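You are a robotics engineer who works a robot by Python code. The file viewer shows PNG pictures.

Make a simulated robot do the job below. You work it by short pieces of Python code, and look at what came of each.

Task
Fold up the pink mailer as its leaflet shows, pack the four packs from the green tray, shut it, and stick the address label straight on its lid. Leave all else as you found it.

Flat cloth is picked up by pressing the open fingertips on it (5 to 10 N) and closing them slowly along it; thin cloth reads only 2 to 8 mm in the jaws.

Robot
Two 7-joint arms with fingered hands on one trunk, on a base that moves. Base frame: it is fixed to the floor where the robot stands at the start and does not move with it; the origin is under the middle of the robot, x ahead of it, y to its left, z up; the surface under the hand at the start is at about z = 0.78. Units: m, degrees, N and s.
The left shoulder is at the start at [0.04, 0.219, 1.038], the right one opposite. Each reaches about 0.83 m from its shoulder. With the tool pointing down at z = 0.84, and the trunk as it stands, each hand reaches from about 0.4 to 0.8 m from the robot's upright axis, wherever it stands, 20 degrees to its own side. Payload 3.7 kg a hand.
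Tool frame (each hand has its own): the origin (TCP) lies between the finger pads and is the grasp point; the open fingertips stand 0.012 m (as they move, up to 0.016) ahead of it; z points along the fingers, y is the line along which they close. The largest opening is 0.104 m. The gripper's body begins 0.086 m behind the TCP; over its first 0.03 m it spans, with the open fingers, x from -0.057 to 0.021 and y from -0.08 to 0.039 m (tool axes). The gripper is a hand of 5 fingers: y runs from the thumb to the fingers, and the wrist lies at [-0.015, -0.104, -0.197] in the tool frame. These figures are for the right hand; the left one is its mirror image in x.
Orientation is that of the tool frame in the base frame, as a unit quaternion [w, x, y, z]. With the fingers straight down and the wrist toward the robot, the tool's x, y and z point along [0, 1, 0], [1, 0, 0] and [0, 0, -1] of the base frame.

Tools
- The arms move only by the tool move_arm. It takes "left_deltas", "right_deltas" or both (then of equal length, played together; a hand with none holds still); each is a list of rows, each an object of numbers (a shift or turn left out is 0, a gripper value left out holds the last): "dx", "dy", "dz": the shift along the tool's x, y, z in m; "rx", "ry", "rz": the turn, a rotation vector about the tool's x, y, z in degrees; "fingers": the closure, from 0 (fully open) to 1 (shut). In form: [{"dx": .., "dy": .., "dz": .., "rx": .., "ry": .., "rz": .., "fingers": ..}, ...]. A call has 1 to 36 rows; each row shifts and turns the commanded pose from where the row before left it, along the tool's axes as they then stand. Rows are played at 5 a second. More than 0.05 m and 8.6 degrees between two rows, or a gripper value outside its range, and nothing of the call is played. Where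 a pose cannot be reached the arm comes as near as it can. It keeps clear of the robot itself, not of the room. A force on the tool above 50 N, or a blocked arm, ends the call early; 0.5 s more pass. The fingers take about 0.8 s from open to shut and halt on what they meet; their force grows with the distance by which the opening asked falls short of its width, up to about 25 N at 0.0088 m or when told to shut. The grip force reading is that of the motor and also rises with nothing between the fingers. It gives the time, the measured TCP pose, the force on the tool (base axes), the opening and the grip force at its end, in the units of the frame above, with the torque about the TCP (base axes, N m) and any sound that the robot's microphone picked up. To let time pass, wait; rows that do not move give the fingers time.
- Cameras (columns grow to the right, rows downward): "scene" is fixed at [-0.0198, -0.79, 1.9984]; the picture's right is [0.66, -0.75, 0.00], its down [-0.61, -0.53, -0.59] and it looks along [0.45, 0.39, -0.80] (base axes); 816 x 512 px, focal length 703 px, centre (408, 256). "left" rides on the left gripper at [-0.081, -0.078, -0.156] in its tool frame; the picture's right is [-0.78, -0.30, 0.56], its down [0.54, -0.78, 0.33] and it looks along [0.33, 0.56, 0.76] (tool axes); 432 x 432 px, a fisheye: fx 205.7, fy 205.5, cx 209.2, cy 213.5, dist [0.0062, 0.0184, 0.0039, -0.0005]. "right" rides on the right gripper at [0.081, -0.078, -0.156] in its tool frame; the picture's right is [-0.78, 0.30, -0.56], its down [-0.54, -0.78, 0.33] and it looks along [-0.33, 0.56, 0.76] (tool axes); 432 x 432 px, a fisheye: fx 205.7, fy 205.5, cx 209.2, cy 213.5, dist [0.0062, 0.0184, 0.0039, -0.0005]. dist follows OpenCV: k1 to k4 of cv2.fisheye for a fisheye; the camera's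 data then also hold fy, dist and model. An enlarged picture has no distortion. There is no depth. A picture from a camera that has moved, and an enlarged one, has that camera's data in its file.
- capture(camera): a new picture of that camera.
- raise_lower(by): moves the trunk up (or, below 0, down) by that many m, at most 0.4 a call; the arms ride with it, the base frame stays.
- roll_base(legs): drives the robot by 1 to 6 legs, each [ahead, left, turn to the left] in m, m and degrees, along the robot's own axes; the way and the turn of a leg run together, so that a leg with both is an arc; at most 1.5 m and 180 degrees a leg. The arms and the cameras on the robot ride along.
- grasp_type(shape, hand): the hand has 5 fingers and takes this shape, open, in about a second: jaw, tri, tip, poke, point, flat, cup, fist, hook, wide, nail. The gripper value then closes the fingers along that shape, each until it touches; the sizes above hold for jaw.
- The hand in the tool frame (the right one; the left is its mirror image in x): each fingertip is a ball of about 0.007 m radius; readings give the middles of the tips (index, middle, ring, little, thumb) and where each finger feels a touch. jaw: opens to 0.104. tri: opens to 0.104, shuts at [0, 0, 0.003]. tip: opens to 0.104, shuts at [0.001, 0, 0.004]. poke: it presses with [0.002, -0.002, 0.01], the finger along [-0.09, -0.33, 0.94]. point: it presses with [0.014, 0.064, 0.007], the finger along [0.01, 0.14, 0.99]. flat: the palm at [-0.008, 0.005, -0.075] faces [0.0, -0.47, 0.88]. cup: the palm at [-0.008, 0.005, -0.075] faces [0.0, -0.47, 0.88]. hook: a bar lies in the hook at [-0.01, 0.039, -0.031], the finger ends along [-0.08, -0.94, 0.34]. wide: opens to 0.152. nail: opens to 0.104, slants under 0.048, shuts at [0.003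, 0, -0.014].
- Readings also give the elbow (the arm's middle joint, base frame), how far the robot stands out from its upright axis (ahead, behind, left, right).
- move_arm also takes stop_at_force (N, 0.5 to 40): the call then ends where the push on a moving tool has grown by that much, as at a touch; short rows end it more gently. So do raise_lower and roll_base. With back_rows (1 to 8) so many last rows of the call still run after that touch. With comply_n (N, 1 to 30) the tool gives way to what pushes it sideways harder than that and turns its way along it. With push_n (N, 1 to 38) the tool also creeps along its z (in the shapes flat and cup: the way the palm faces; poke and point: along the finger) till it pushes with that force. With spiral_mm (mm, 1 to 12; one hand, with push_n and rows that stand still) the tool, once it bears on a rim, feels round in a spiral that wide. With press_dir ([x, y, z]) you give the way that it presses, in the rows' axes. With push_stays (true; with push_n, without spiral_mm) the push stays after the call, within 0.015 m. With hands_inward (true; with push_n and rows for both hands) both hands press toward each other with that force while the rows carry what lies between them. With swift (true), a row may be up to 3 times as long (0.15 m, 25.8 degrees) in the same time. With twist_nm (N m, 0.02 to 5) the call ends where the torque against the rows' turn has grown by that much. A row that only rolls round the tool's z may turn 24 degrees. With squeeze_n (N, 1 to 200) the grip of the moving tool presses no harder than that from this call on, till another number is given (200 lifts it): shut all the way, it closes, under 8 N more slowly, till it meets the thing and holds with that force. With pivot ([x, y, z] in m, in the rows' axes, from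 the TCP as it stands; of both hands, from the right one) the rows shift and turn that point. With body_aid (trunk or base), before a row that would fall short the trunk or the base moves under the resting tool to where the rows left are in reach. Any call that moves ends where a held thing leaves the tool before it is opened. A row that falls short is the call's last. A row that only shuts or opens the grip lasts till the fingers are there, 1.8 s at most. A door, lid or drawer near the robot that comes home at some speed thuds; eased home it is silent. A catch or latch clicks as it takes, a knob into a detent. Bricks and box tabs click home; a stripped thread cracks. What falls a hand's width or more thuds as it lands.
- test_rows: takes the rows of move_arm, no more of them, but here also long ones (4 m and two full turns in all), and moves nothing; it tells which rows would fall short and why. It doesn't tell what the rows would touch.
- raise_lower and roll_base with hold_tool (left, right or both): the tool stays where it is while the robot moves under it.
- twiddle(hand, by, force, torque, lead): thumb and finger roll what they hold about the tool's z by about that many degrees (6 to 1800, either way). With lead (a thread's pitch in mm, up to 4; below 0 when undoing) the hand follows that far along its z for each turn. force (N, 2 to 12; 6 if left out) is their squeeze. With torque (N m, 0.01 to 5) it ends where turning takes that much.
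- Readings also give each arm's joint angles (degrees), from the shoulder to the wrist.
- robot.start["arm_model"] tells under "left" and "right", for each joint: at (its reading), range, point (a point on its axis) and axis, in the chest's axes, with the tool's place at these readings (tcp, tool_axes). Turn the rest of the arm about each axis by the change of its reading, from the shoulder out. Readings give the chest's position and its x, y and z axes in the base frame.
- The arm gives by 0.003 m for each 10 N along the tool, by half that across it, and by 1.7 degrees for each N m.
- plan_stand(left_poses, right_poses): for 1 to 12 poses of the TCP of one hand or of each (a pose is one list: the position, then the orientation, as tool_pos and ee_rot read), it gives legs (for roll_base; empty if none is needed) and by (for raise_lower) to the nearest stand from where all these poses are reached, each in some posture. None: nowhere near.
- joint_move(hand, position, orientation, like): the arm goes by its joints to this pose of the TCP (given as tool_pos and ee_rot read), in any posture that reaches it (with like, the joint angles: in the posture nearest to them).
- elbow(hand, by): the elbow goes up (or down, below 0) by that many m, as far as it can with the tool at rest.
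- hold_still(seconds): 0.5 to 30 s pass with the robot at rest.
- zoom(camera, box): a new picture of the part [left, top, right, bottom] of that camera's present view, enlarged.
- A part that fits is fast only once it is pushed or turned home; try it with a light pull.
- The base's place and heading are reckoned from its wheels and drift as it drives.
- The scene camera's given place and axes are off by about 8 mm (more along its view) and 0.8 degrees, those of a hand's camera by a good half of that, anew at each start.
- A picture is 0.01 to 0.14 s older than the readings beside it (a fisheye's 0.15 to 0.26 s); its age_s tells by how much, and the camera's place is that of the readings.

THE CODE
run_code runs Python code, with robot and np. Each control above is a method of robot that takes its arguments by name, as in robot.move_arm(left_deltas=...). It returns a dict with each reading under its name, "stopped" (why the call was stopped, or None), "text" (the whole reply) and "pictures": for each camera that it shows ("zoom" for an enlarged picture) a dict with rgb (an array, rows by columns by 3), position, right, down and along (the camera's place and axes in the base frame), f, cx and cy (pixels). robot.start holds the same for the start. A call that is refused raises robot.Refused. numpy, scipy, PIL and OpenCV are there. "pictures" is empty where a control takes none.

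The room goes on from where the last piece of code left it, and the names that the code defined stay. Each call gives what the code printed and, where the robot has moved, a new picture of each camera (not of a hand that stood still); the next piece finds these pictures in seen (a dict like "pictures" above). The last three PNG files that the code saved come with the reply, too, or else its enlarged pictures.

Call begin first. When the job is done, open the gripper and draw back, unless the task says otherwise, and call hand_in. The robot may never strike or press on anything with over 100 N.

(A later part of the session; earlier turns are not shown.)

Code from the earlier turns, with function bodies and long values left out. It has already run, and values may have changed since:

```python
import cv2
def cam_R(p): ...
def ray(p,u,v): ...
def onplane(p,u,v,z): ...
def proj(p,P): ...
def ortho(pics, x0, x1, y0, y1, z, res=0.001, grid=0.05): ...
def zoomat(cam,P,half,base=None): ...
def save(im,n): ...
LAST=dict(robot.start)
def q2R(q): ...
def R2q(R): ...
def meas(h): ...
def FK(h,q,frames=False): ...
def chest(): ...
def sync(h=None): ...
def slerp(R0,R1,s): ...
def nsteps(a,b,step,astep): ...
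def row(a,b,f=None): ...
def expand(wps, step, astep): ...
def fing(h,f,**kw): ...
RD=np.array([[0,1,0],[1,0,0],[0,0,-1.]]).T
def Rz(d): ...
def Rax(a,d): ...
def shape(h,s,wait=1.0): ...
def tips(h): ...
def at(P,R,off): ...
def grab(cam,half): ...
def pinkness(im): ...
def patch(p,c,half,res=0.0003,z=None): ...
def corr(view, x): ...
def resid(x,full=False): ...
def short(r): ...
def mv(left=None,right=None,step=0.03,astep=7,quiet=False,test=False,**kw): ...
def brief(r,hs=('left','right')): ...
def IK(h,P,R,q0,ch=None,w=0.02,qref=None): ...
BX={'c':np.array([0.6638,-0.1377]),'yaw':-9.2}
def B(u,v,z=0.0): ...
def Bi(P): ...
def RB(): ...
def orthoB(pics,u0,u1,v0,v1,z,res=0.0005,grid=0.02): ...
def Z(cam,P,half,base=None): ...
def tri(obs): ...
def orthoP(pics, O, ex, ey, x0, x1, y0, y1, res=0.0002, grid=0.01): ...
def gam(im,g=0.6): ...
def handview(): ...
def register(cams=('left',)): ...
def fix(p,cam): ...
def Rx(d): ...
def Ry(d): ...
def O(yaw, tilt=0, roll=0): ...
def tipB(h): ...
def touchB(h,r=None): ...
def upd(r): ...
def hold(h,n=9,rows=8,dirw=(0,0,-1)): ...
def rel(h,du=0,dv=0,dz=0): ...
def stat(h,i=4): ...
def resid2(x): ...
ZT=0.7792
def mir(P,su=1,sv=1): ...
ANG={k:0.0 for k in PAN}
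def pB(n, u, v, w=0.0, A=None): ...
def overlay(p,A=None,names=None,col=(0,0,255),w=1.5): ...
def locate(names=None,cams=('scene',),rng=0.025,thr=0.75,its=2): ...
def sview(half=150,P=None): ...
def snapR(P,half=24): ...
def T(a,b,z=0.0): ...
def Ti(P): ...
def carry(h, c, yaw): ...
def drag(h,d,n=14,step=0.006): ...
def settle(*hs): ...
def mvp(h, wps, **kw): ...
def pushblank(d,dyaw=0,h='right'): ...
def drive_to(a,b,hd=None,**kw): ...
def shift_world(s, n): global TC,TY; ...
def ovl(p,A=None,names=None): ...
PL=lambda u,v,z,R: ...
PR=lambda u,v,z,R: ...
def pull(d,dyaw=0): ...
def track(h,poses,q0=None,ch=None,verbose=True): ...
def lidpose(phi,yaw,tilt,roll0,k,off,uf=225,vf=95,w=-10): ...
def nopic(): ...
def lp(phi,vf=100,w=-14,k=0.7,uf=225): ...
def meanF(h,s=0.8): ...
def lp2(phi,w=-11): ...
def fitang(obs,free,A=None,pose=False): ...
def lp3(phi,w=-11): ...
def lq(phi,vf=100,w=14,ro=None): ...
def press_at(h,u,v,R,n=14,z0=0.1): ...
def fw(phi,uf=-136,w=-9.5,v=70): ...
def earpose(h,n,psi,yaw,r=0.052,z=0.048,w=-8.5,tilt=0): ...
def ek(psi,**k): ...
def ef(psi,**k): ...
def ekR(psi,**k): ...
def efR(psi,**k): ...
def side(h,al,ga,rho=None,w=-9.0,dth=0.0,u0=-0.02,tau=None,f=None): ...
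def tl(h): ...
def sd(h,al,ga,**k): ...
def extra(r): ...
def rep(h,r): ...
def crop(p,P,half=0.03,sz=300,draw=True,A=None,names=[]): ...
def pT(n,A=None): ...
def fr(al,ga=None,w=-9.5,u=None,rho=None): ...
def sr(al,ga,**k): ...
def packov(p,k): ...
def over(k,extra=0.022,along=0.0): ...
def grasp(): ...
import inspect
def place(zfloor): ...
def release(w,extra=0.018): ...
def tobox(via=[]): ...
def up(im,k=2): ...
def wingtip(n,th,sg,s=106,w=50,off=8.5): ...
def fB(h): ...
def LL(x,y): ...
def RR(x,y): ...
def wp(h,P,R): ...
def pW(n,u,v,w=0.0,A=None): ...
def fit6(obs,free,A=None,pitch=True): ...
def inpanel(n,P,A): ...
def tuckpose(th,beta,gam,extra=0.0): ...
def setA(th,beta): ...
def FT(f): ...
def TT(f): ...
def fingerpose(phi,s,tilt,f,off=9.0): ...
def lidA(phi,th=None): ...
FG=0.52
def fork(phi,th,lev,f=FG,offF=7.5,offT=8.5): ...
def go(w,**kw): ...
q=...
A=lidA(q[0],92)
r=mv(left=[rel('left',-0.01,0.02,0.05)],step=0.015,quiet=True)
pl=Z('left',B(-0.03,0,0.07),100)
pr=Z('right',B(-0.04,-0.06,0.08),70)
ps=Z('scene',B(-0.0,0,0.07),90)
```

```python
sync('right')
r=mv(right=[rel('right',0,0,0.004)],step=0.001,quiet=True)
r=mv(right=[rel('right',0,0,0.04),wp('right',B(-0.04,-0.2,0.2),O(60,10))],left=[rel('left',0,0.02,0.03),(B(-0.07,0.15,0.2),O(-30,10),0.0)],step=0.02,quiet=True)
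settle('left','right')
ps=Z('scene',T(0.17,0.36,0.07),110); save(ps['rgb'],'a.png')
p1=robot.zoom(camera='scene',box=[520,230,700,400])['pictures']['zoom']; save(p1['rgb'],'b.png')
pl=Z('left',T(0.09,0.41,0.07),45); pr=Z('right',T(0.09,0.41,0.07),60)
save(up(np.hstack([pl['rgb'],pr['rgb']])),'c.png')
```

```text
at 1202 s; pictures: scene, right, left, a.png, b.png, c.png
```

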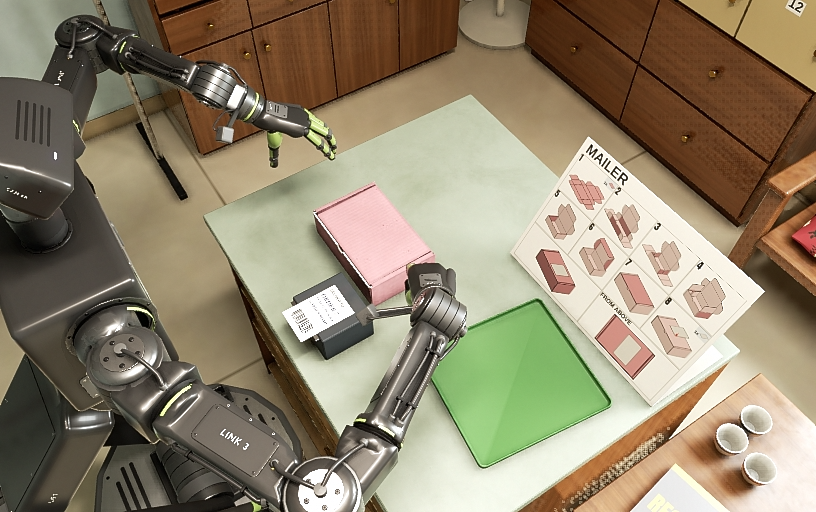

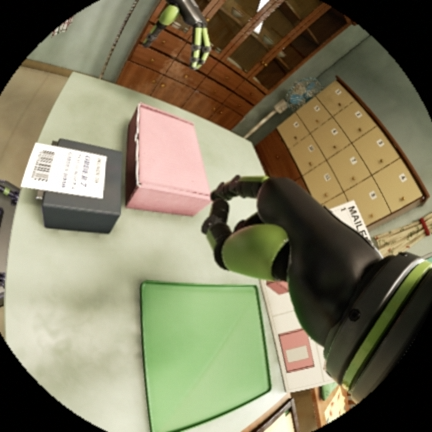

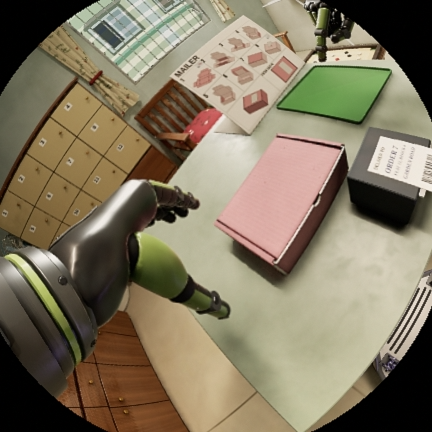

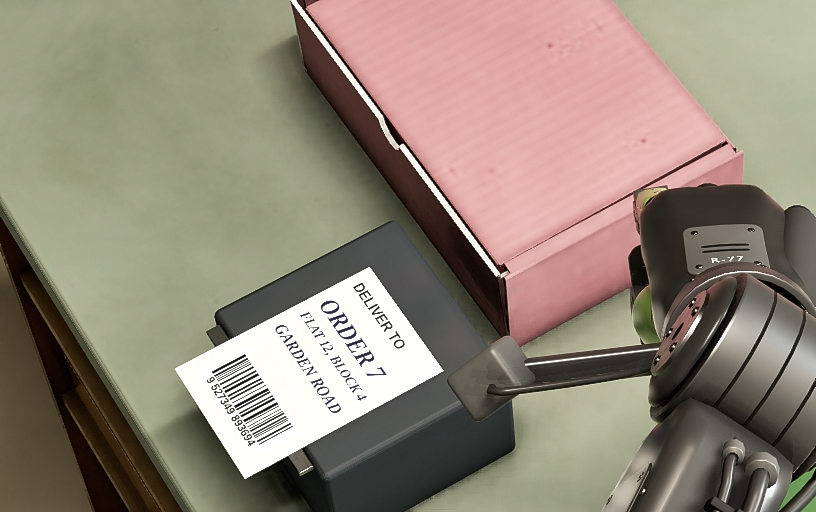

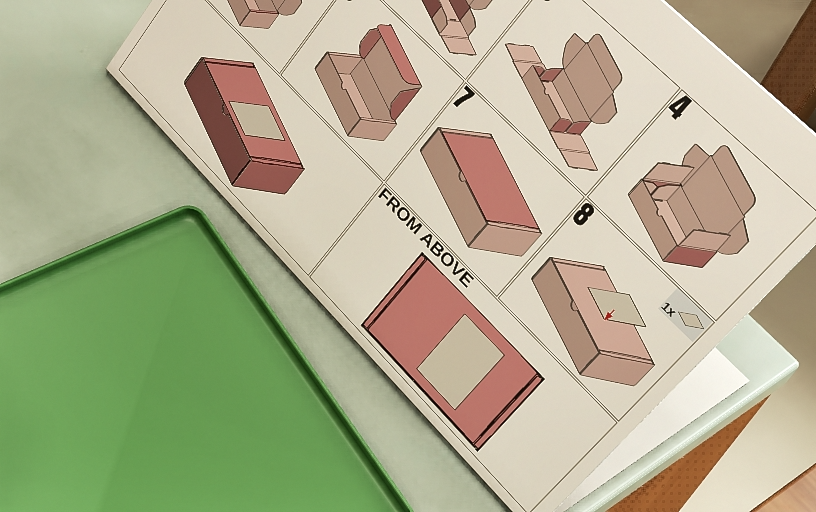

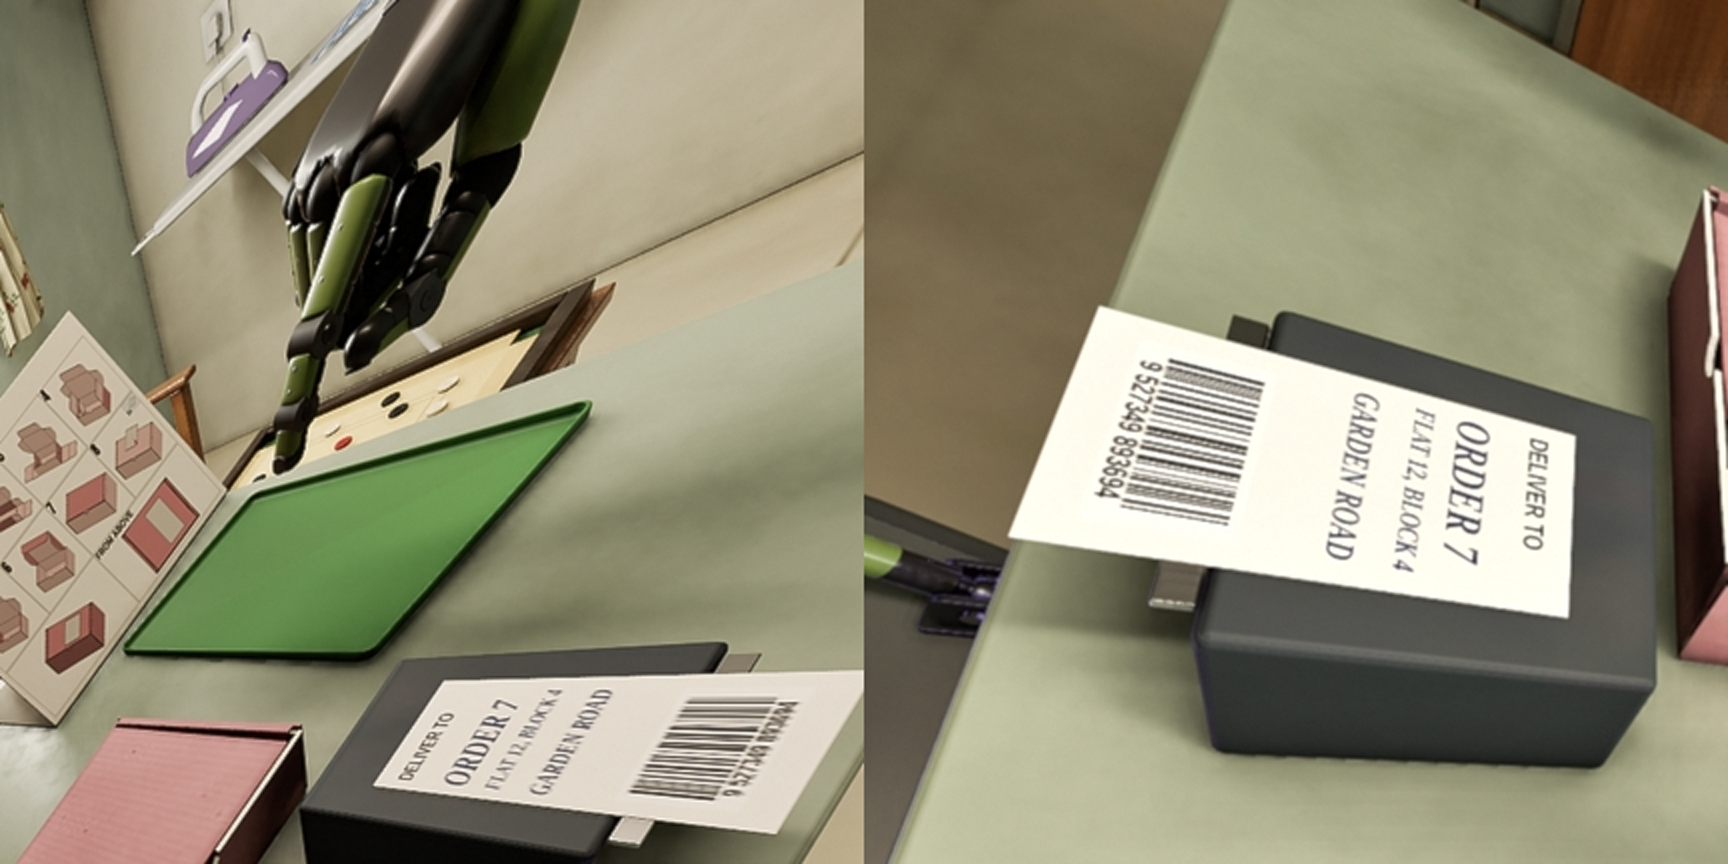

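```python
ANG.update({'K':90.5,'lid':91.2,'tuck':88,'wL':95,'wR':93})
shape('right','jaw',1.0)
Rs=O(-2.7,0,20)
def side(v,z): return (at(B(0.002,v,z),Rs,np.array([0.003,0,0.003])),Rs,0.0)
r=mvp('right',[side(-0.17,0.15),side(-0.15,0.09),side(-0.145,0.05)],step=0.02); print(tipB('right').tolist())
r=mv(left=[(B(-0.07,0.25,0.2),O(-30,10),0.0)],quiet=True)
if not r['bad']:
    r=mv(right=[side(-0.125,0.05),side(-0.035,0.05)],step=0.005,stop_at_force=5,quiet=True); print(fB('right'),tl('right'))
    r=mv(right=[side(-0.055,0.05),side(-0.07,0.12),(B(-0.07,-0.09,0.19),O(25,10))],step=0.012,quiet=True)
settle('left','right')
BX['c']=B(0,0.091)[:2]
pl=Z('left',B(0,0,0.05),85); pr=Z('right',B(0,0,0.05),85)
save(up(np.hstack([ovl(pl,None,['F','lid','SL','SR']),ovl(pr,None,['F','lid','SL','SR'])])),'a.png')
```

```text
[[58.9, -143.7, 48.2], [61.7, -160.3, 41.8], [60.7, -177.7, 39.9], [54.7, -196.7, 51.8], [-55.6, -145.4, 47.9]]
[-0.3, -1.2, -0.3] []
at 1223 s; pictures: scene, right, left, a.png
```

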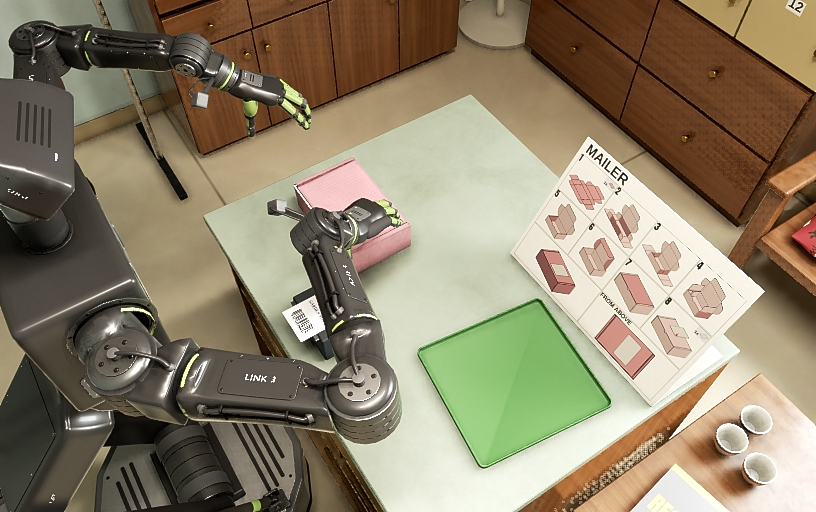

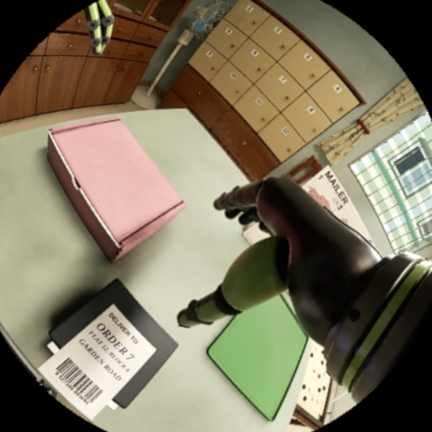

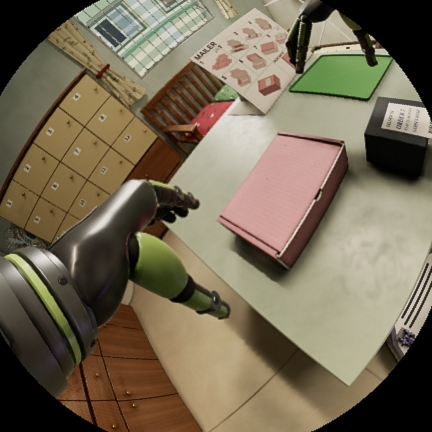

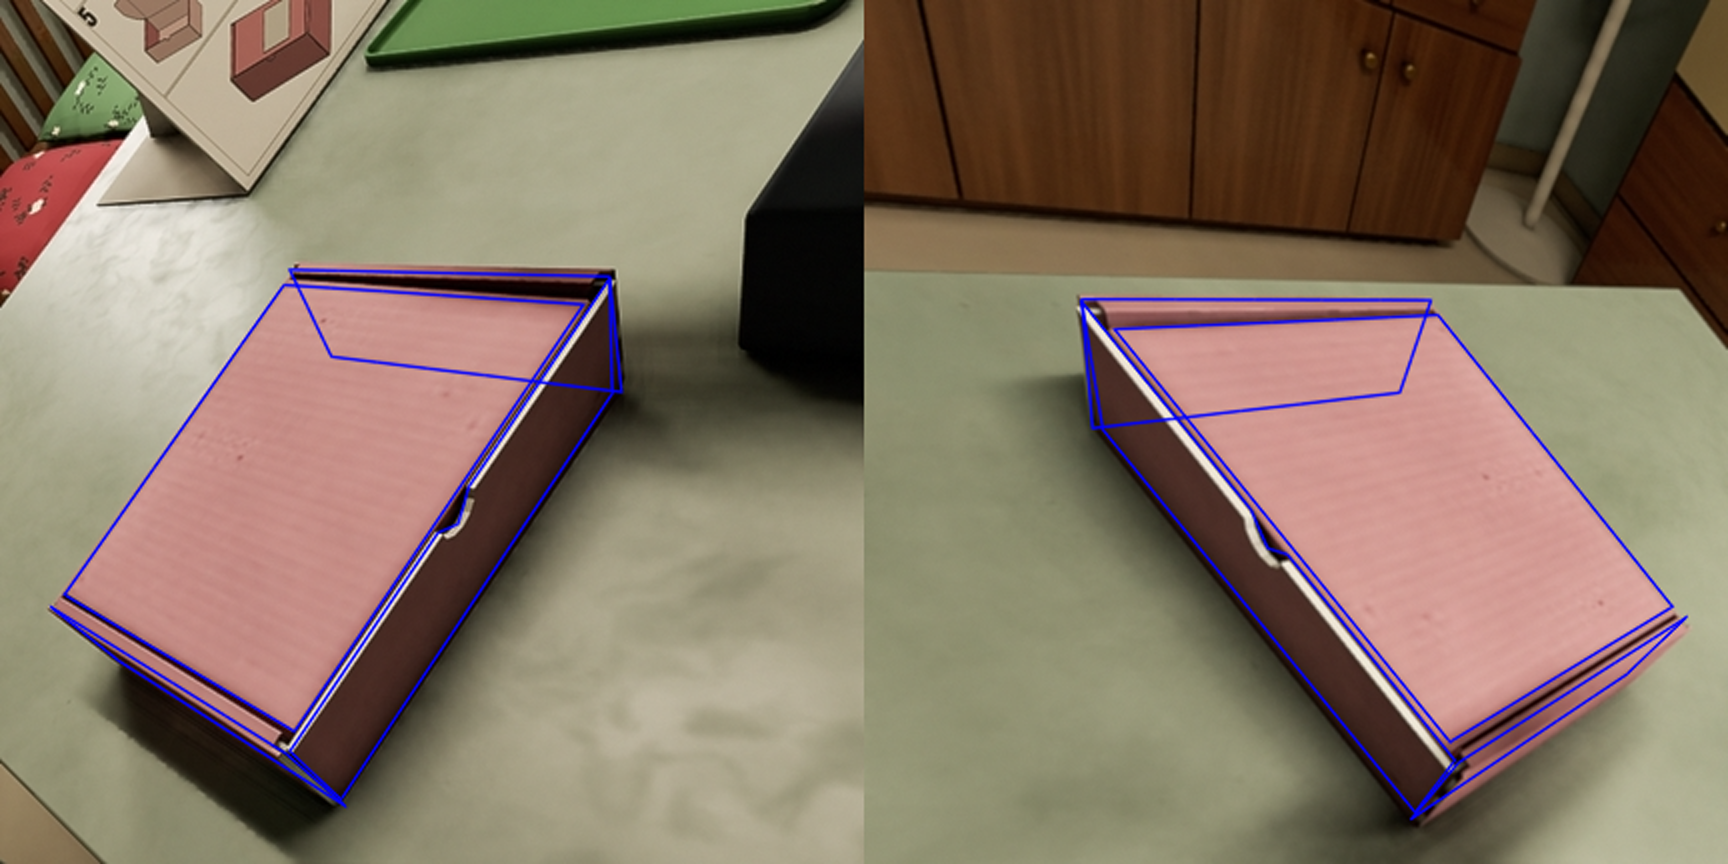

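```python
ql=LAST['left_joint angles']; qr=LAST['right_joint angles']; print(ql,qr)
for h,sg in (('left',1),('right',-1)):
    path=[(T(0.0,0.3-sg*0.45,0.3),O(sg*20,20)),(T(-0.15,0.3-sg*0.6,0.3),O(sg*80,30)),(T(-0.35,0.3-sg*0.6,0.3),O(sg*135,35))]
    track(h,path); mv(**{h:path},test=True)
nopic()
```

```text
[93.0, 77.0, -89.7, 119.7, 79.4, -46.6, 17.6] [97.5, 45.9, -97.1, 123.7, 51.7, -60.3, 65.2]
[ 88 131 -62 141  81 -58  38] err 13 mm 2 d elbow [-0.7   0.37  0.38] wrist [-0.42  0.33  0.46]
[ 86 144 -68 141  44 -84  77] err 25 mm 3 d elbow [-0.75  0.33  0.38] wrist [-0.46  0.35  0.44]
[  44  144  -80  141   52 -112  143] err 47 mm 5 d elbow [-0.67  0.33  0.54] wrist [-0.44  0.36  0.35]
left hand would fall short: row 9, 11, 12, 13, 15 (row 9: joint 4 at its end (1 is at the shoulder); short by 0.029 m and 5.0 degrees; another posture of the arm reaches the last pose; with body_aid the robot looks for a place from which the rows are in reach)
left fingertips at the last pose, as now bent (base frame): [[0.137, 0.635, 1.113], [0.121, 0.627, 1.112], [0.108, 0.617, 1.115], [0.102, 0.598, 1.13], [0.181, 0.549, 1.046]]
[ 95 128 -66 141  79 -63  37] err 12 mm 2 d elbow [-0.69 -0.57  0.35] wrist [-0.42 -0.52  0.46]
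[ 82 144 -69 141  44 -82  80] err 23 mm 3 d elbow [-0.75 -0.51  0.4 ] wrist [-0.46 -0.54  0.43]
[  45  144  -79  141   52 -112  141] err 42 mm 4 d elbow [-0.68 -0.52  0.54] wrist [-0.45 -0.55  0.36]
right hand would fall short: row 6, 7, 8, 9, 10, 11, 16, 17, 18, 19 (row 6: joint 4 at its end (1 is at the shoulder); short by 0.017 m and 2.0 degrees; another posture of the arm reaches the last pose; with body_aid the robot looks for a place from which the rows are in reach)
right fingertips at the last pose, as now bent (base frame): [[-0.191, -0.6, 1.109], [-0.2, -0.586, 1.108], [-0.207, -0.57, 1.112], [-0.202, -0.55, 1.123], [-0.109, -0.546, 1.042]]
at 1226 s; pictures: scene
```

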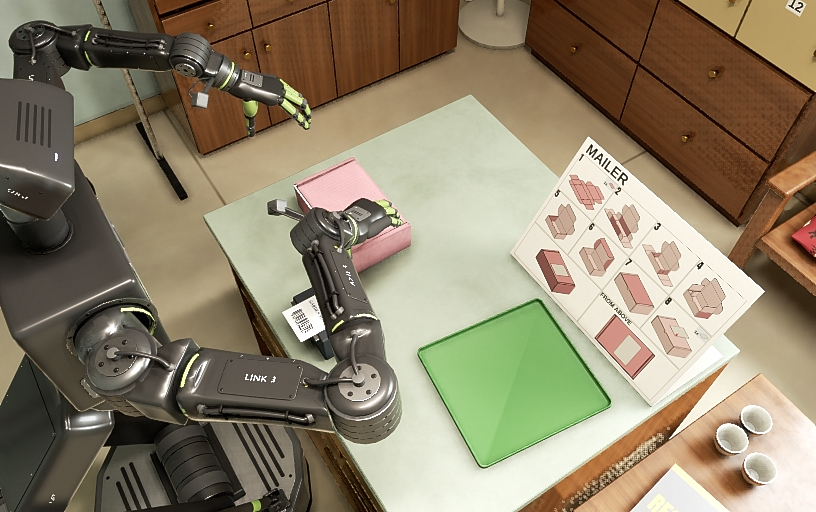

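```python
path=[(T(0.17,0.5,0.3),O(50,5)),(T(0.08,0.62,0.32),O(120,-5))]
track('right',path); r=mv(right=path,step=0.035)
p=fix(robot.capture(camera='right')['pictures']['right'],'right')
im=np.ascontiguousarray(up(p['rgb'],2))
for a_ in np.arange(-1.4,-0.29,0.2):
    for b_ in np.arange(-0.4,1.01,0.2):
        P=T(a_,b_); P[2]=0; d=P-p['position']
        if d@p['along']/np.linalg.norm(d)>0.35:
            q=proj(p,P)[0]*2; cv2.circle(im,tuple(np.round(q).astype(int)),2,(255,0,0),-1); cv2.putText(im,'%.1f,%.1f'%(a_,b_),tuple(np.round(q).astype(int)),0,0.3,(0,0,255))
save(im,'a.png')
```

```text
[ 85  62 -58 112  98 -74   1] err 0 mm 0 d elbow [-0.34 -0.59  0.36] wrist [-0.16 -0.4   0.49]
[ 101   66  -73   94  132 -112  -75] err 0 mm 0 d elbow [-0.37 -0.6   0.39] wrist [-0.13 -0.48  0.53]
t=1231.8 stop=
 r p=[0.3366, -0.409, 1.098] err=[1.5, 1.0, -1.2] 0.2d F=[0.3, -0.1, -0.3] gap=0.0969 grip=0.0 q=[106, 67, -80, 95, 133, -110, -76]
at 1232 s; pictures: scene, right, a.png
```

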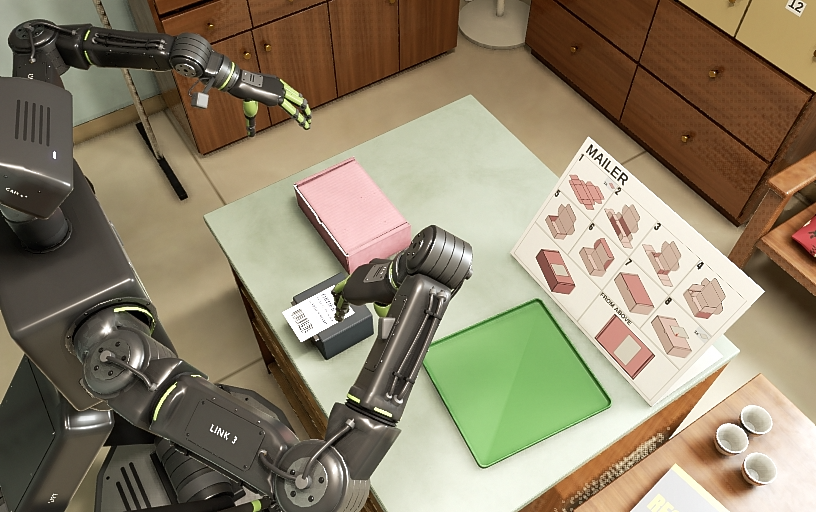

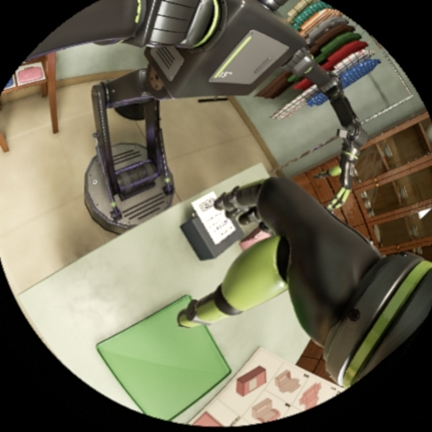

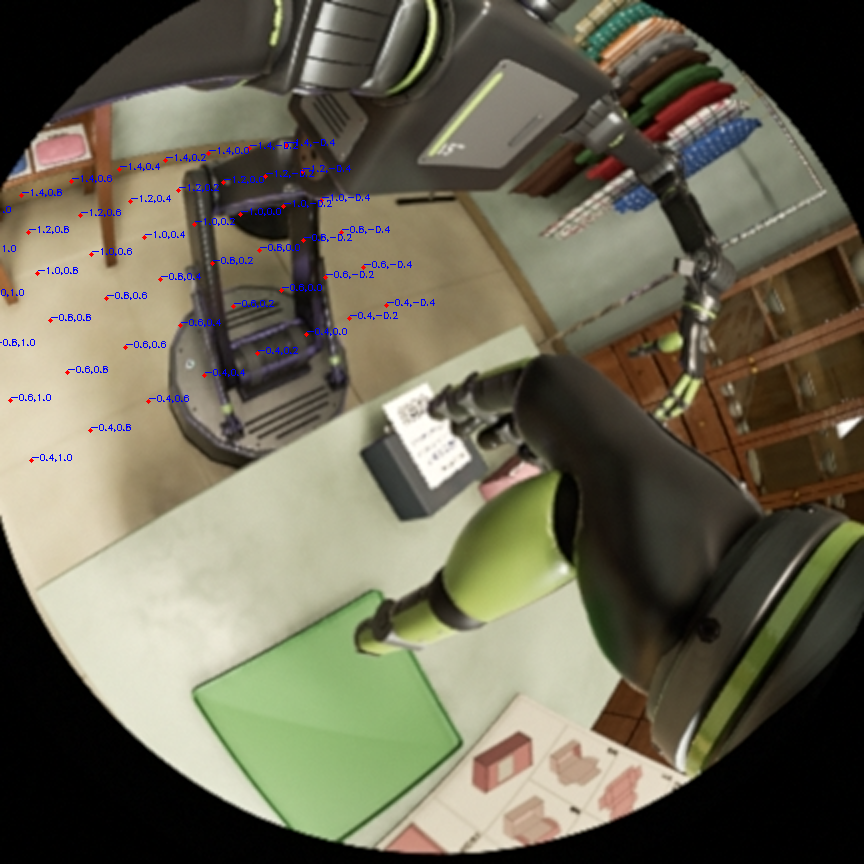

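```python
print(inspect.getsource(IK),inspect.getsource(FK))
r=mv(right=[(T(0.1,0.55,0.27),O(50,5)),(T(0.1,0.52,0.22),O(20,15))],step=0.035)
print(LAST['chest position'])
nopic()
```

```text
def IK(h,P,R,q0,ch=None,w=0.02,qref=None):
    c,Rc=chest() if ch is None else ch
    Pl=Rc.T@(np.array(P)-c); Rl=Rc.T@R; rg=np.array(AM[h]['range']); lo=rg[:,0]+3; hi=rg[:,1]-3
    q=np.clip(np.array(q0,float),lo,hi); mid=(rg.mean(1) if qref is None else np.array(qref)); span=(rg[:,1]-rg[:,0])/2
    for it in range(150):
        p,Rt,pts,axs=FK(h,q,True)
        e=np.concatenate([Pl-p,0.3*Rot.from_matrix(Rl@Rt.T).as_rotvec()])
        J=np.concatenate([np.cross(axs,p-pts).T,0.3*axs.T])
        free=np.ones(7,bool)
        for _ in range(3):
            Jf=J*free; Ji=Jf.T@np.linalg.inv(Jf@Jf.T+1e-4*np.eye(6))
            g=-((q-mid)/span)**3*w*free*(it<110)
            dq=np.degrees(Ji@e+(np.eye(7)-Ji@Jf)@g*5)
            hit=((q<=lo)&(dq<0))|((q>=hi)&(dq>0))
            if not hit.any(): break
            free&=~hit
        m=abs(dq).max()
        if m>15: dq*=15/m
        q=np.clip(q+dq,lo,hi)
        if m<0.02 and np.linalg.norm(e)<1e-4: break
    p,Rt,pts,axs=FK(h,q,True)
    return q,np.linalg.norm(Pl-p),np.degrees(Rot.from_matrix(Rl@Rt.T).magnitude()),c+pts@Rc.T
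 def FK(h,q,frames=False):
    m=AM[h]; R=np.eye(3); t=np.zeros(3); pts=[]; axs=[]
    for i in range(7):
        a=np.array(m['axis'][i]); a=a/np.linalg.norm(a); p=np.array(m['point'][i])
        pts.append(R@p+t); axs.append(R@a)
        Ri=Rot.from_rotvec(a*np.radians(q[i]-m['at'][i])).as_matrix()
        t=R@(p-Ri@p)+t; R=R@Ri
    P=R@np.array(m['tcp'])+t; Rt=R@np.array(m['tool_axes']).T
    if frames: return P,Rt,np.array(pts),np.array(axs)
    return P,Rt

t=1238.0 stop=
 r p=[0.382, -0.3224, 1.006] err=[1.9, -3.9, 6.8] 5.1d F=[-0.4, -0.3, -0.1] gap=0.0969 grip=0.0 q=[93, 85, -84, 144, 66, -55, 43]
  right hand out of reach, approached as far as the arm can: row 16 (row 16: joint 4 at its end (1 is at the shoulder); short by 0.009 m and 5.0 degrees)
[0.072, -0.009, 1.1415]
at 1238 s; pictures: scene, right
```

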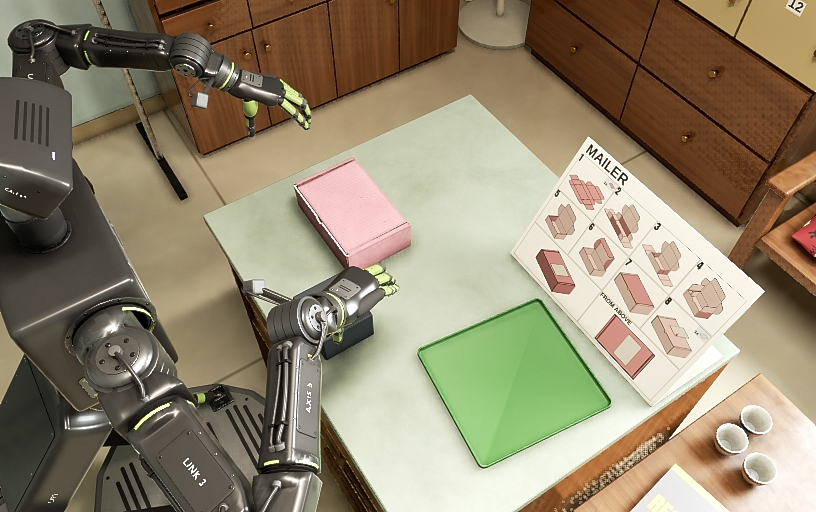

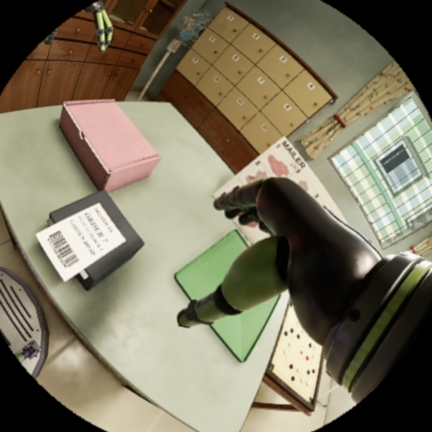

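```python
c0,Rc0=chest()
for (a_,b_,z_) in [(-0.40,0.24,1.14),(-0.46,0.24,1.14),(-0.46,0.24,1.07)]:
    P=T(a_+0.003,b_); ch=(np.array([P[0],P[1],z_]),Rc0)
    print('--',a_,b_,z_)
    path=[(T(-0.0,0.45,0.22),O(10,20)),(T(-0.03,0.42,0.16),O(0,50)),(T(-0.03,0.407,0.08),O(0,80)),(T(0.03,0.407,0.076),O(0,85)),(T(0.02,0.407,0.14),O(0,80)),(T(0.05,0.25,0.15),O(0,75)),(T(0.23,0.225,0.107),O(0,70))]
    out=track('right',path,ch=ch,verbose=False)
    for q,e,ea,pts in out: print(np.round(q).astype(int),'err %.0f %.0f'%(e*1000,ea),'elbow',np.round(Ti(pts[3]),2),round(pts[3][2]-ZT,2),'wrist',np.round(Ti(pts[5]),2),round(pts[5][2]-ZT,2))
nopic()
```

```text
-- -0.4 0.24 1.14
[ 82  75 -77 141  47 -64  63] err 29 3 elbow [-0.26  0.76] 0.35 wrist [-0.12  0.5 ] 0.38
[  8  55 -63 141 -61 -74  89] err 38 4 elbow [-0.32  0.71] 0.17 wrist [-0.23  0.43] 0.16
[  -3   44  -64  113 -108  -78  118] err 0 0 elbow [-0.36  0.67] 0.12 wrist [-0.24  0.42] 0.01
[   7   39  -63  102 -107  -77  125] err 0 0 elbow [-0.32  0.65] 0.11 wrist [-0.18  0.42] -0.01
[  1  44 -55 121 -98 -67 111] err 0 0 elbow [-0.35  0.67] 0.12 wrist [-0.19  0.42] 0.07
[ 10  15 -61 111 -92 -62  88] err 0 0 elbow [-0.3   0.52] 0.06 wrist [-0.17  0.26] 0.1
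[ 34   5 -61  73 -80 -56 105] err 0 0 elbow [-0.17  0.47] 0.11 wrist [0.01 0.24] 0.08
-- -0.46 0.24 1.14
[ 65  69 -60 137  41 -69  60] err 0 0 elbow [-0.3   0.75] 0.32 wrist [-0.16  0.49] 0.37
[  2  45 -39 141 -41 -62  70] err 9 1 elbow [-0.4   0.67] 0.13 wrist [-0.24  0.43] 0.2
[   4   41  -60  107 -103  -71  120] err 0 0 elbow [-0.39  0.65] 0.11 wrist [-0.24  0.42] 0.01
[  15   36  -63   94 -104  -73  128] err 0 0 elbow [-0.34  0.63] 0.11 wrist [-0.18  0.42] -0.01
[  8  40 -52 113 -94 -61 113] err 0 0 elbow [-0.37  0.65] 0.11 wrist [-0.19  0.42] 0.07
[ 17  13 -58 103 -88 -59  91] err 0 0 elbow [-0.32  0.52] 0.07 wrist [-0.17  0.26] 0.1
[ 44   0 -64  55 -79 -54 116] err 0 0 elbow [-0.19  0.44] 0.14 wrist [0.01 0.24] 0.08
-- -0.46 0.24 1.07
[ 82  68 -62 135  55 -74  58] err 0 0 elbow [-0.28  0.74] 0.28 wrist [-0.16  0.49] 0.37
[ 35  54 -61 141 -30 -77  79] err 47 2 elbow [-0.3  0.7] 0.13 wrist [-0.21  0.43] 0.18
[  2  44 -53 121 -97 -65 110] err 0 0 elbow [-0.4   0.66] 0.05 wrist [-0.24  0.42] 0.01
[ 12  39 -55 108 -99 -65 118] err 0 0 elbow [-0.36  0.65] 0.04 wrist [-0.18  0.42] -0.01
[  5  37 -40 125 -85 -50  99] err 0 0 elbow [-0.38  0.64] 0.03 wrist [-0.19  0.42] 0.07
[ 19  11 -54 113 -78 -56  75] err 0 0 elbow [-0.31  0.5 ] -0.0 wrist [-0.17  0.26] 0.1
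[ 45   3 -58  68 -71 -51  99] err 0 0 elbow [-0.19  0.46] 0.07 wrist [0.01 0.24] 0.08
at 1238 s; pictures: none, as the robot has not moved
```

```python
sync()
r=drive_to(-0.48,0.225)
r=mv(left=[(T(0.12,0.17,0.2),O(-60,15))],right=[(T(0.05,0.5,0.2),O(25,25))],step=0.03)
shape('right','tri',1.0); settle('left','right')
LC=T(0.077,0.407,0.0756)
pl=Z('left',LC,55); pr=Z('right',LC,70)
save(up(np.hstack([pl['rgb'],pr['rgb']])),'a.png')
```

```text
base [-0.0989, 0.1105, -15.7] [-0.473  0.229] None
t=1245.3 stop=
 l p=[0.4913, 0.014, 0.9768] err=[1.9, -0.6, -2.4] 0.2d F=[0.2, 0.0, -0.4] gap=0.1017 grip=0.1 q=[85, 37, -82, 82, 102, -44, -22]
 r p=[0.3377, -0.2892, 0.9782] err=[0.8, -2.9, -1.0] 0.4d F=[0.1, 0.0, -0.1] gap=0.0969 grip=0.0 q=[83, 77, -87, 116, 62, -28, 29]
at 1250 s; pictures: scene, right, left, a.png
```

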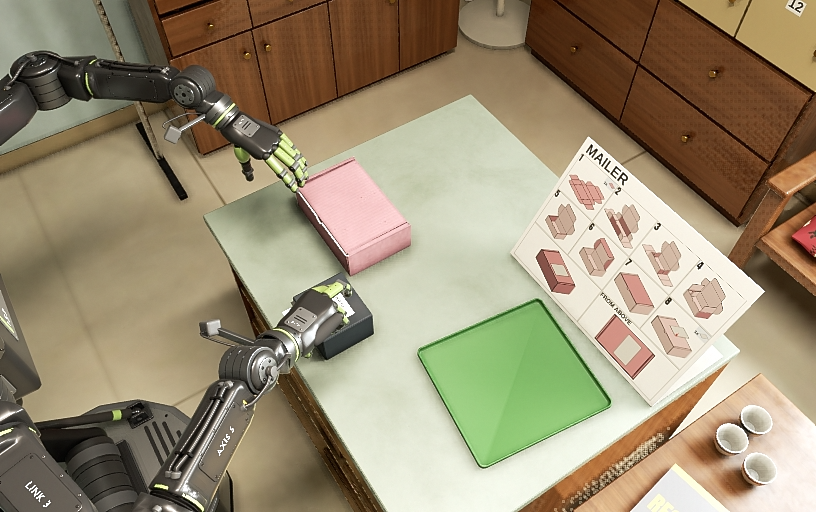

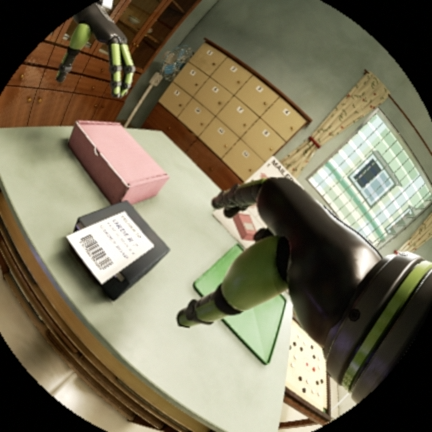

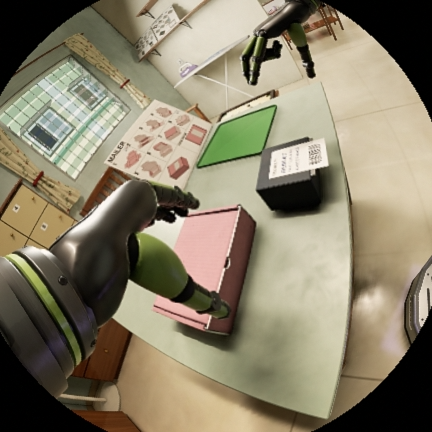

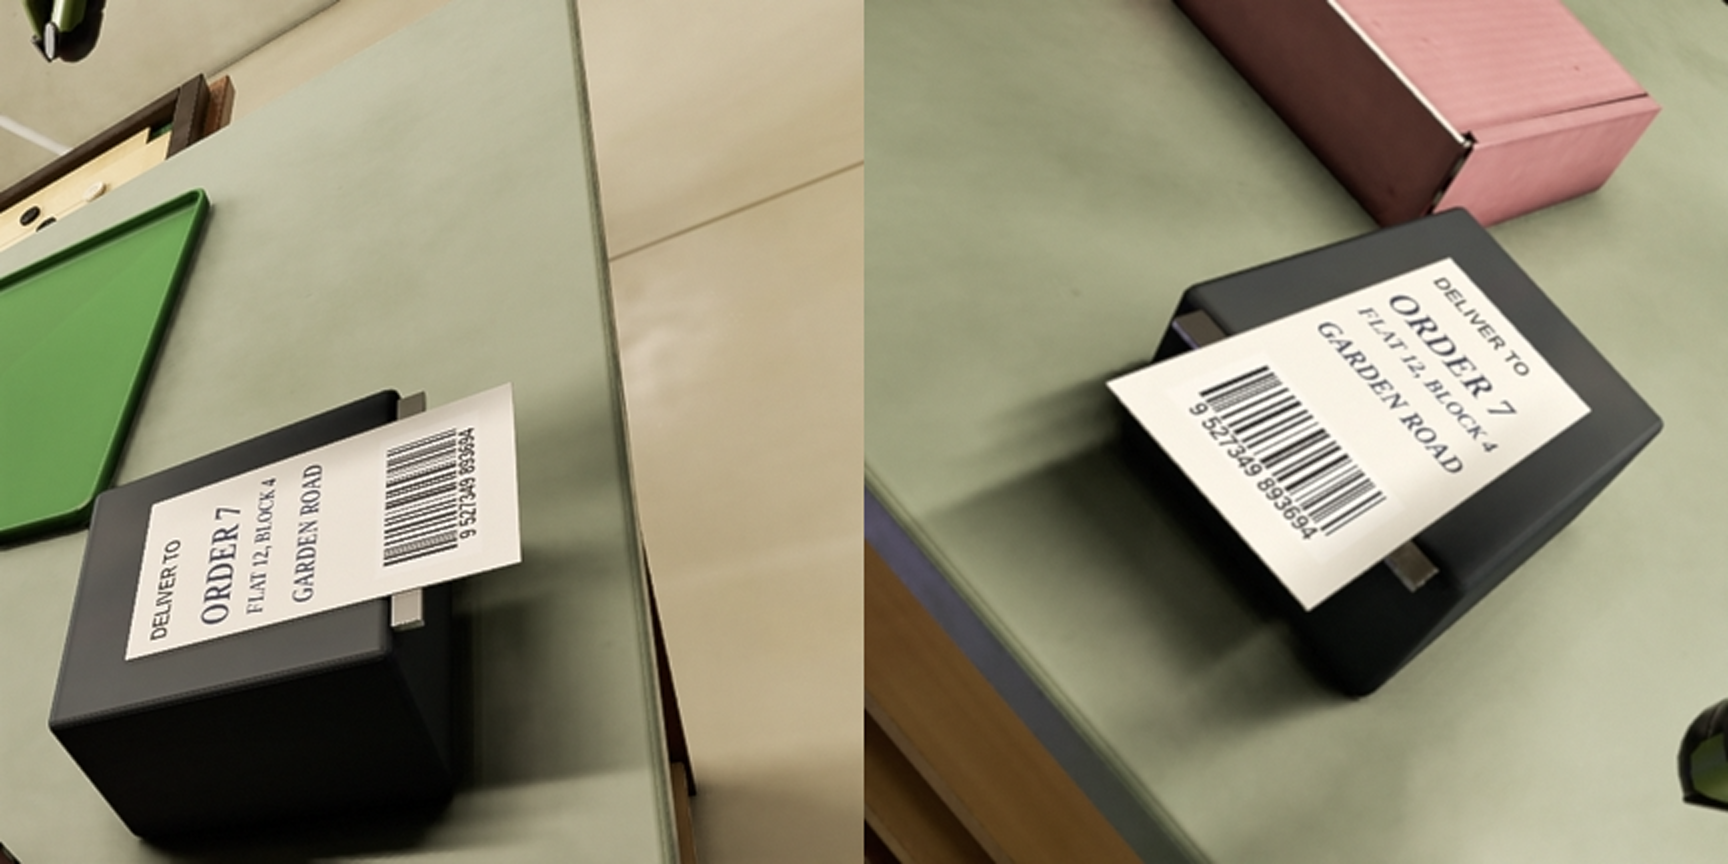

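```python
pts={'NL':((521,562),(1106,381)),'NR':((511,383),(1309,610)),'FR':((155,505),(1591,411)),'FL':((125,660),(1450,258)),'barL':((424,622),(1173,318)),'barR':((425,392),(1417,589)),'dispFL':((49,725),(1464,208))}
LP={}
for k,(a_,b_) in pts.items():
    P,e=tri([(pl,*LL(*a_)),(pr,*RR(*b_))]); LP[k]=P; print(k,np.round(Ti(P)*1000,1),round((P[2]-ZT)*1000,1),e)
ln=(LP['FL']-LP['NL']+LP['FR']-LP['NR'])/2; wd=(LP['NL']-LP['NR']+LP['FL']-LP['FR'])/2
print(np.linalg.norm(ln),np.linalg.norm(wd),np.degrees(np.arctan2(ln[1],ln[0])),np.degrees(np.arctan2(wd[1],wd[0]))-90)
nopic()
```

```text
NL [ 19.9 368.6] 77.0 [0.4 0.4]
NR [ 19.8 445.1] 76.4 [0.4 0.4]
FR [132.6 445.4] 76.9 [0.1 0.1]
FL [133.6 369.4] 77.2 [0.4 0.4]
barL [ 43.9 356.7] 75.4 [0.2 0.2]
barR [ 43.6 457.2] 75.1 [0.2 0.2]
dispFL [160.  349.8] 74.9 [0.4 0.4]
0.11328552574626997 0.07630292471419266 -15.164534671540483 -15.28033684205775
at 1250 s; pictures: none, as the robot has not moved
```

```python
LN=(LP['NL']+LP['NR'])/2; LN[2]=ZT+0.0765; lyaw=-15.2
def OL(tilt,dy=0): return Rz(lyaw+dy)@RD@Rx(-tilt)
la=Rz(lyaw)[:,0]; lv=Rz(lyaw)[:,1]
def LPos(d,dz=0,dv=0): return LN+la*d+lv*dv+np.array([0,0,dz])
path=[(LPos(0.03,0.11,-0.04),OL(40,10),0.5),(LPos(0.01,0.08),OL(55),0.7),(LPos(-0.025,0.05),OL(72),0.7),(LPos(-0.04,0.01),OL(87),0.7),(LPos(-0.025,0),OL(90),0.7)]
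mv(right=path,test=True); track('right',[w[:2] for w in path]);
r=mv(left=[(T(0.11,0.22,0.17),O(-65,25))],quiet=True)
r=mvp('right',path,step=0.02,astep=5); brief(r,('right',)); print(np.round(Ti(LAST['right_elbow']),2),LAST['right_elbow'][2]-ZT)
settle('left')
def labov(p,S=None):
    S=[LP[k] for k in('NL','NR','FR','FL')] if S is None else S
    im=ovl(p,None,[]); q=proj(p,np.array(S))-0.5; cv2.polylines(im,[np.round(q*8).astype(np.int32)],True,(0,0,255),1,cv2.LINE_AA,3); return im
pl=Z('left',LN,40); pr=Z('right',LN+la*0.01,60)
save(up(np.hstack([labov(pl),labov(pr)])),'a.png')
```

```text
every row is in reach
right fingertips at the last pose, as now bent (base frame): [[0.314, -0.174, 0.914], [0.31, -0.191, 0.915], [0.249, -0.191, 0.849], [0.24, -0.2, 0.848], [0.312, -0.181, 0.797]]
[ 32  62 -44 128   1 -49  67] err 0 mm 0 d elbow [-0.6  -0.52  0.24] wrist [-0.42 -0.29  0.27]
[  4  32 -30 128 -40 -48  63] err 0 mm 0 d elbow [-0.66 -0.41  0.1 ] wrist [-0.46 -0.22  0.18]
[  0  39 -43 118 -88 -53 107] err 0 mm 0 d elbow [-0.69 -0.43  0.11] wrist [-0.49 -0.22  0.09]
[  10   39  -63   98 -107  -77  128] err 0 mm 0 d elbow [-0.65 -0.43  0.12] wrist [-0.49 -0.22 -0.01]
[  14   37  -65   90 -109  -80  132] err 0 mm 0 d elbow [-0.63 -0.42  0.11] wrist [-0.47 -0.22 -0.03]
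t=1258.0 stop=
 r p=[0.3085, -0.1818, 0.8558] err=[0.0, 0.0, 0.0] 0.0d F=[0.7, -0.3, -0.5] gap=0.0304 grip=0.0 q=[32, 40, -92, 92, -94, -95, 128]
[-0.3   0.64] 0.14249999999999996
at 1259 s; pictures: scene, right, left, a.png
```

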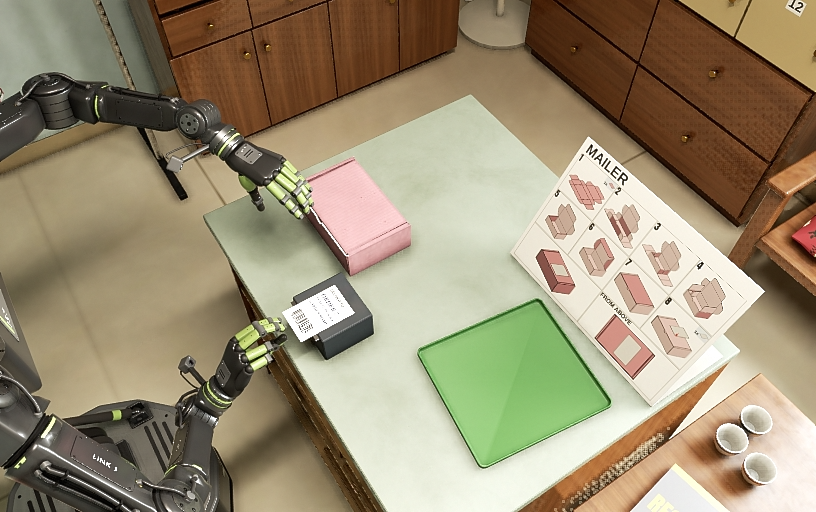

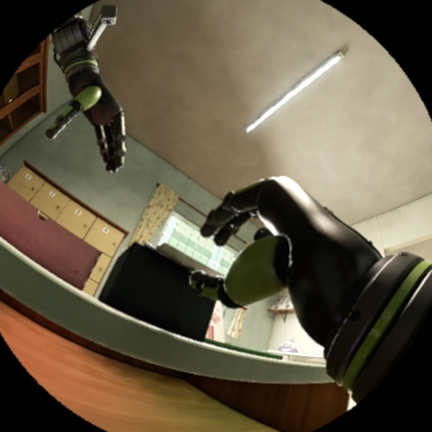

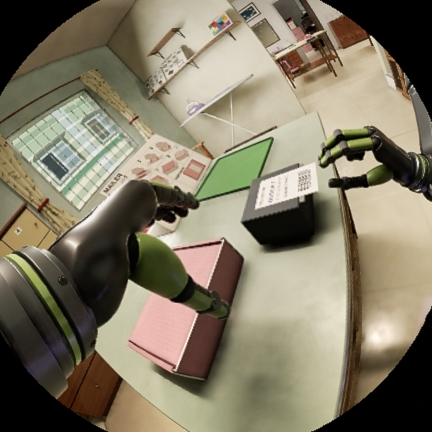

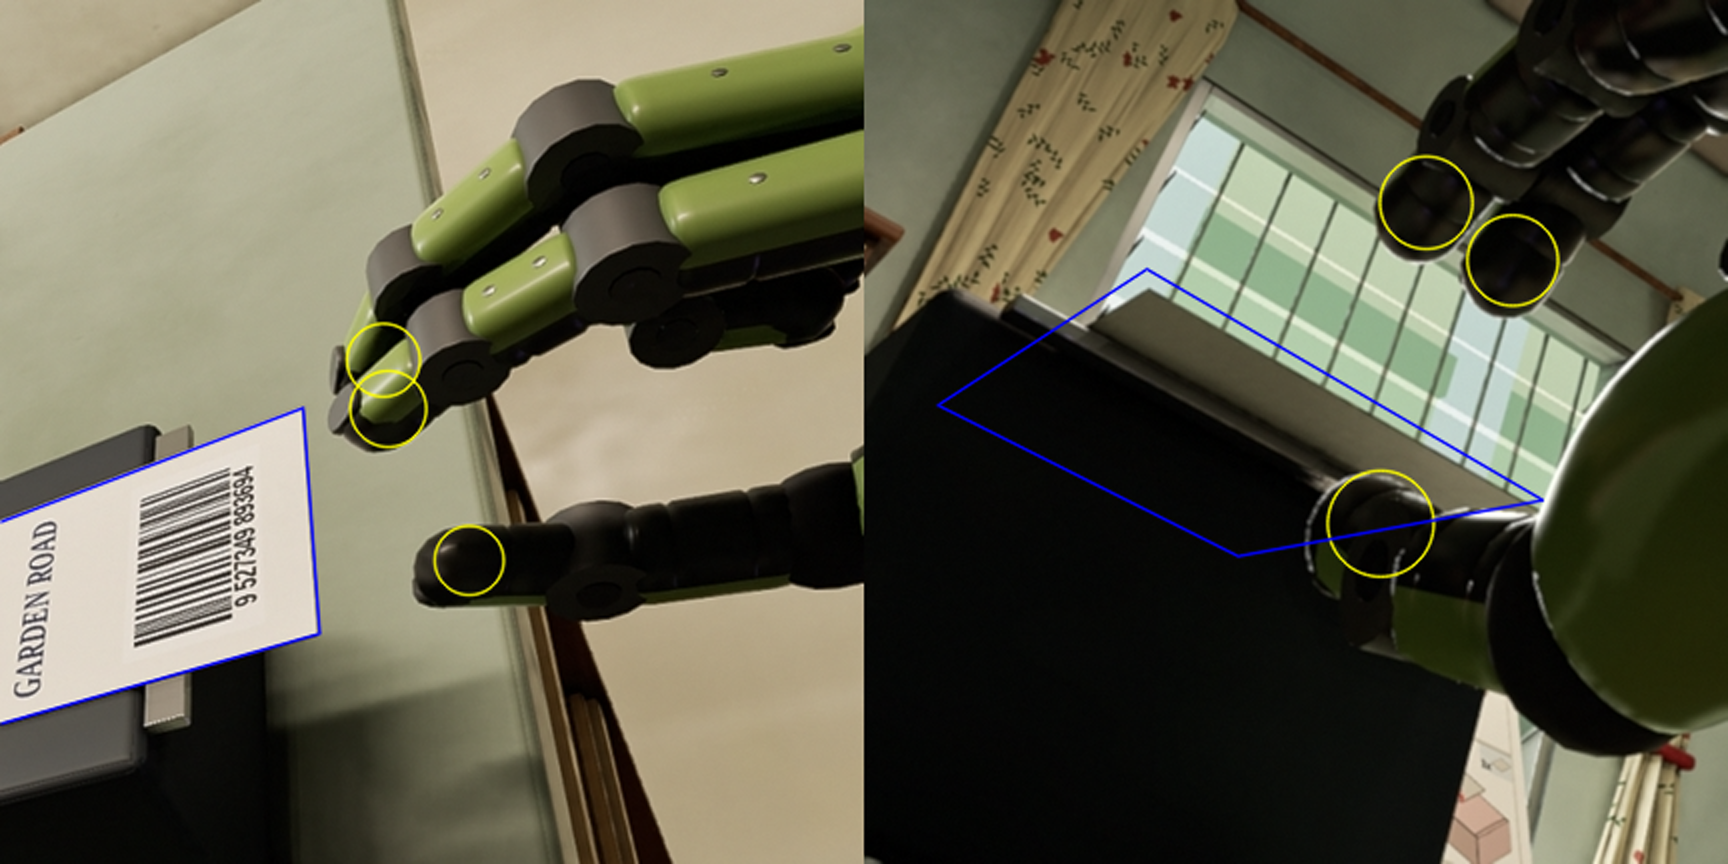

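```python
LN[2]=ZT+0.075
r=mv(right=[(LPos(-0.012,0),None),(LPos(0.0065,0),None)],step=0.003,stop_at_force=2,quiet=True); print(fB('right'),tl('right'))
if not r['bad']:
    r=mv(right=[(None,None,0.78),(None,None,0.85),(None,None),(None,None)],quiet=True)
    pl=Z('left',LN,36); pr=Z('right',LN+la*0.01,50)
    save(up(np.hstack([labov(pl),labov(pr)])),'b.png')
    r=mv(right=[(None,None,0.9),(None,None,0.95),(None,None,1.0),(None,None),(None,None),(None,None)],quiet=True,squeeze_n=200)
    print(LAST['right_finger_gap'],LAST['right_grip_force'],LAST.get('right_touch'),fB('right'),LAST['right_fingertips']); extra(r)
pl=Z('left',LN+la*0.04,45); pr=Z('right',LN+la*0.01,50)
save(up(np.hstack([labov(pl),labov(pr)])),'a.png')
```

```text
[-0.1, -0.0, 0.6] []
0.0047 25.0 [[0.0085, 0.0023, 0.0016], [-0.0108, 0.002, 0.0021], None, None, [0.0006, 0.0018, 0.0013]] [0.3, 0.1, 0.9] [[0.0091, 0.0057, 0.0023], [-0.0108, 0.0074, 0.0012], [-0.025, -0.0069, -0.0642], [-0.0359, -0.007, -0.0685], [-0.0002, -0.0031, 0.0]]
at 1266 s; pictures: scene, right, b.png, a.png
```

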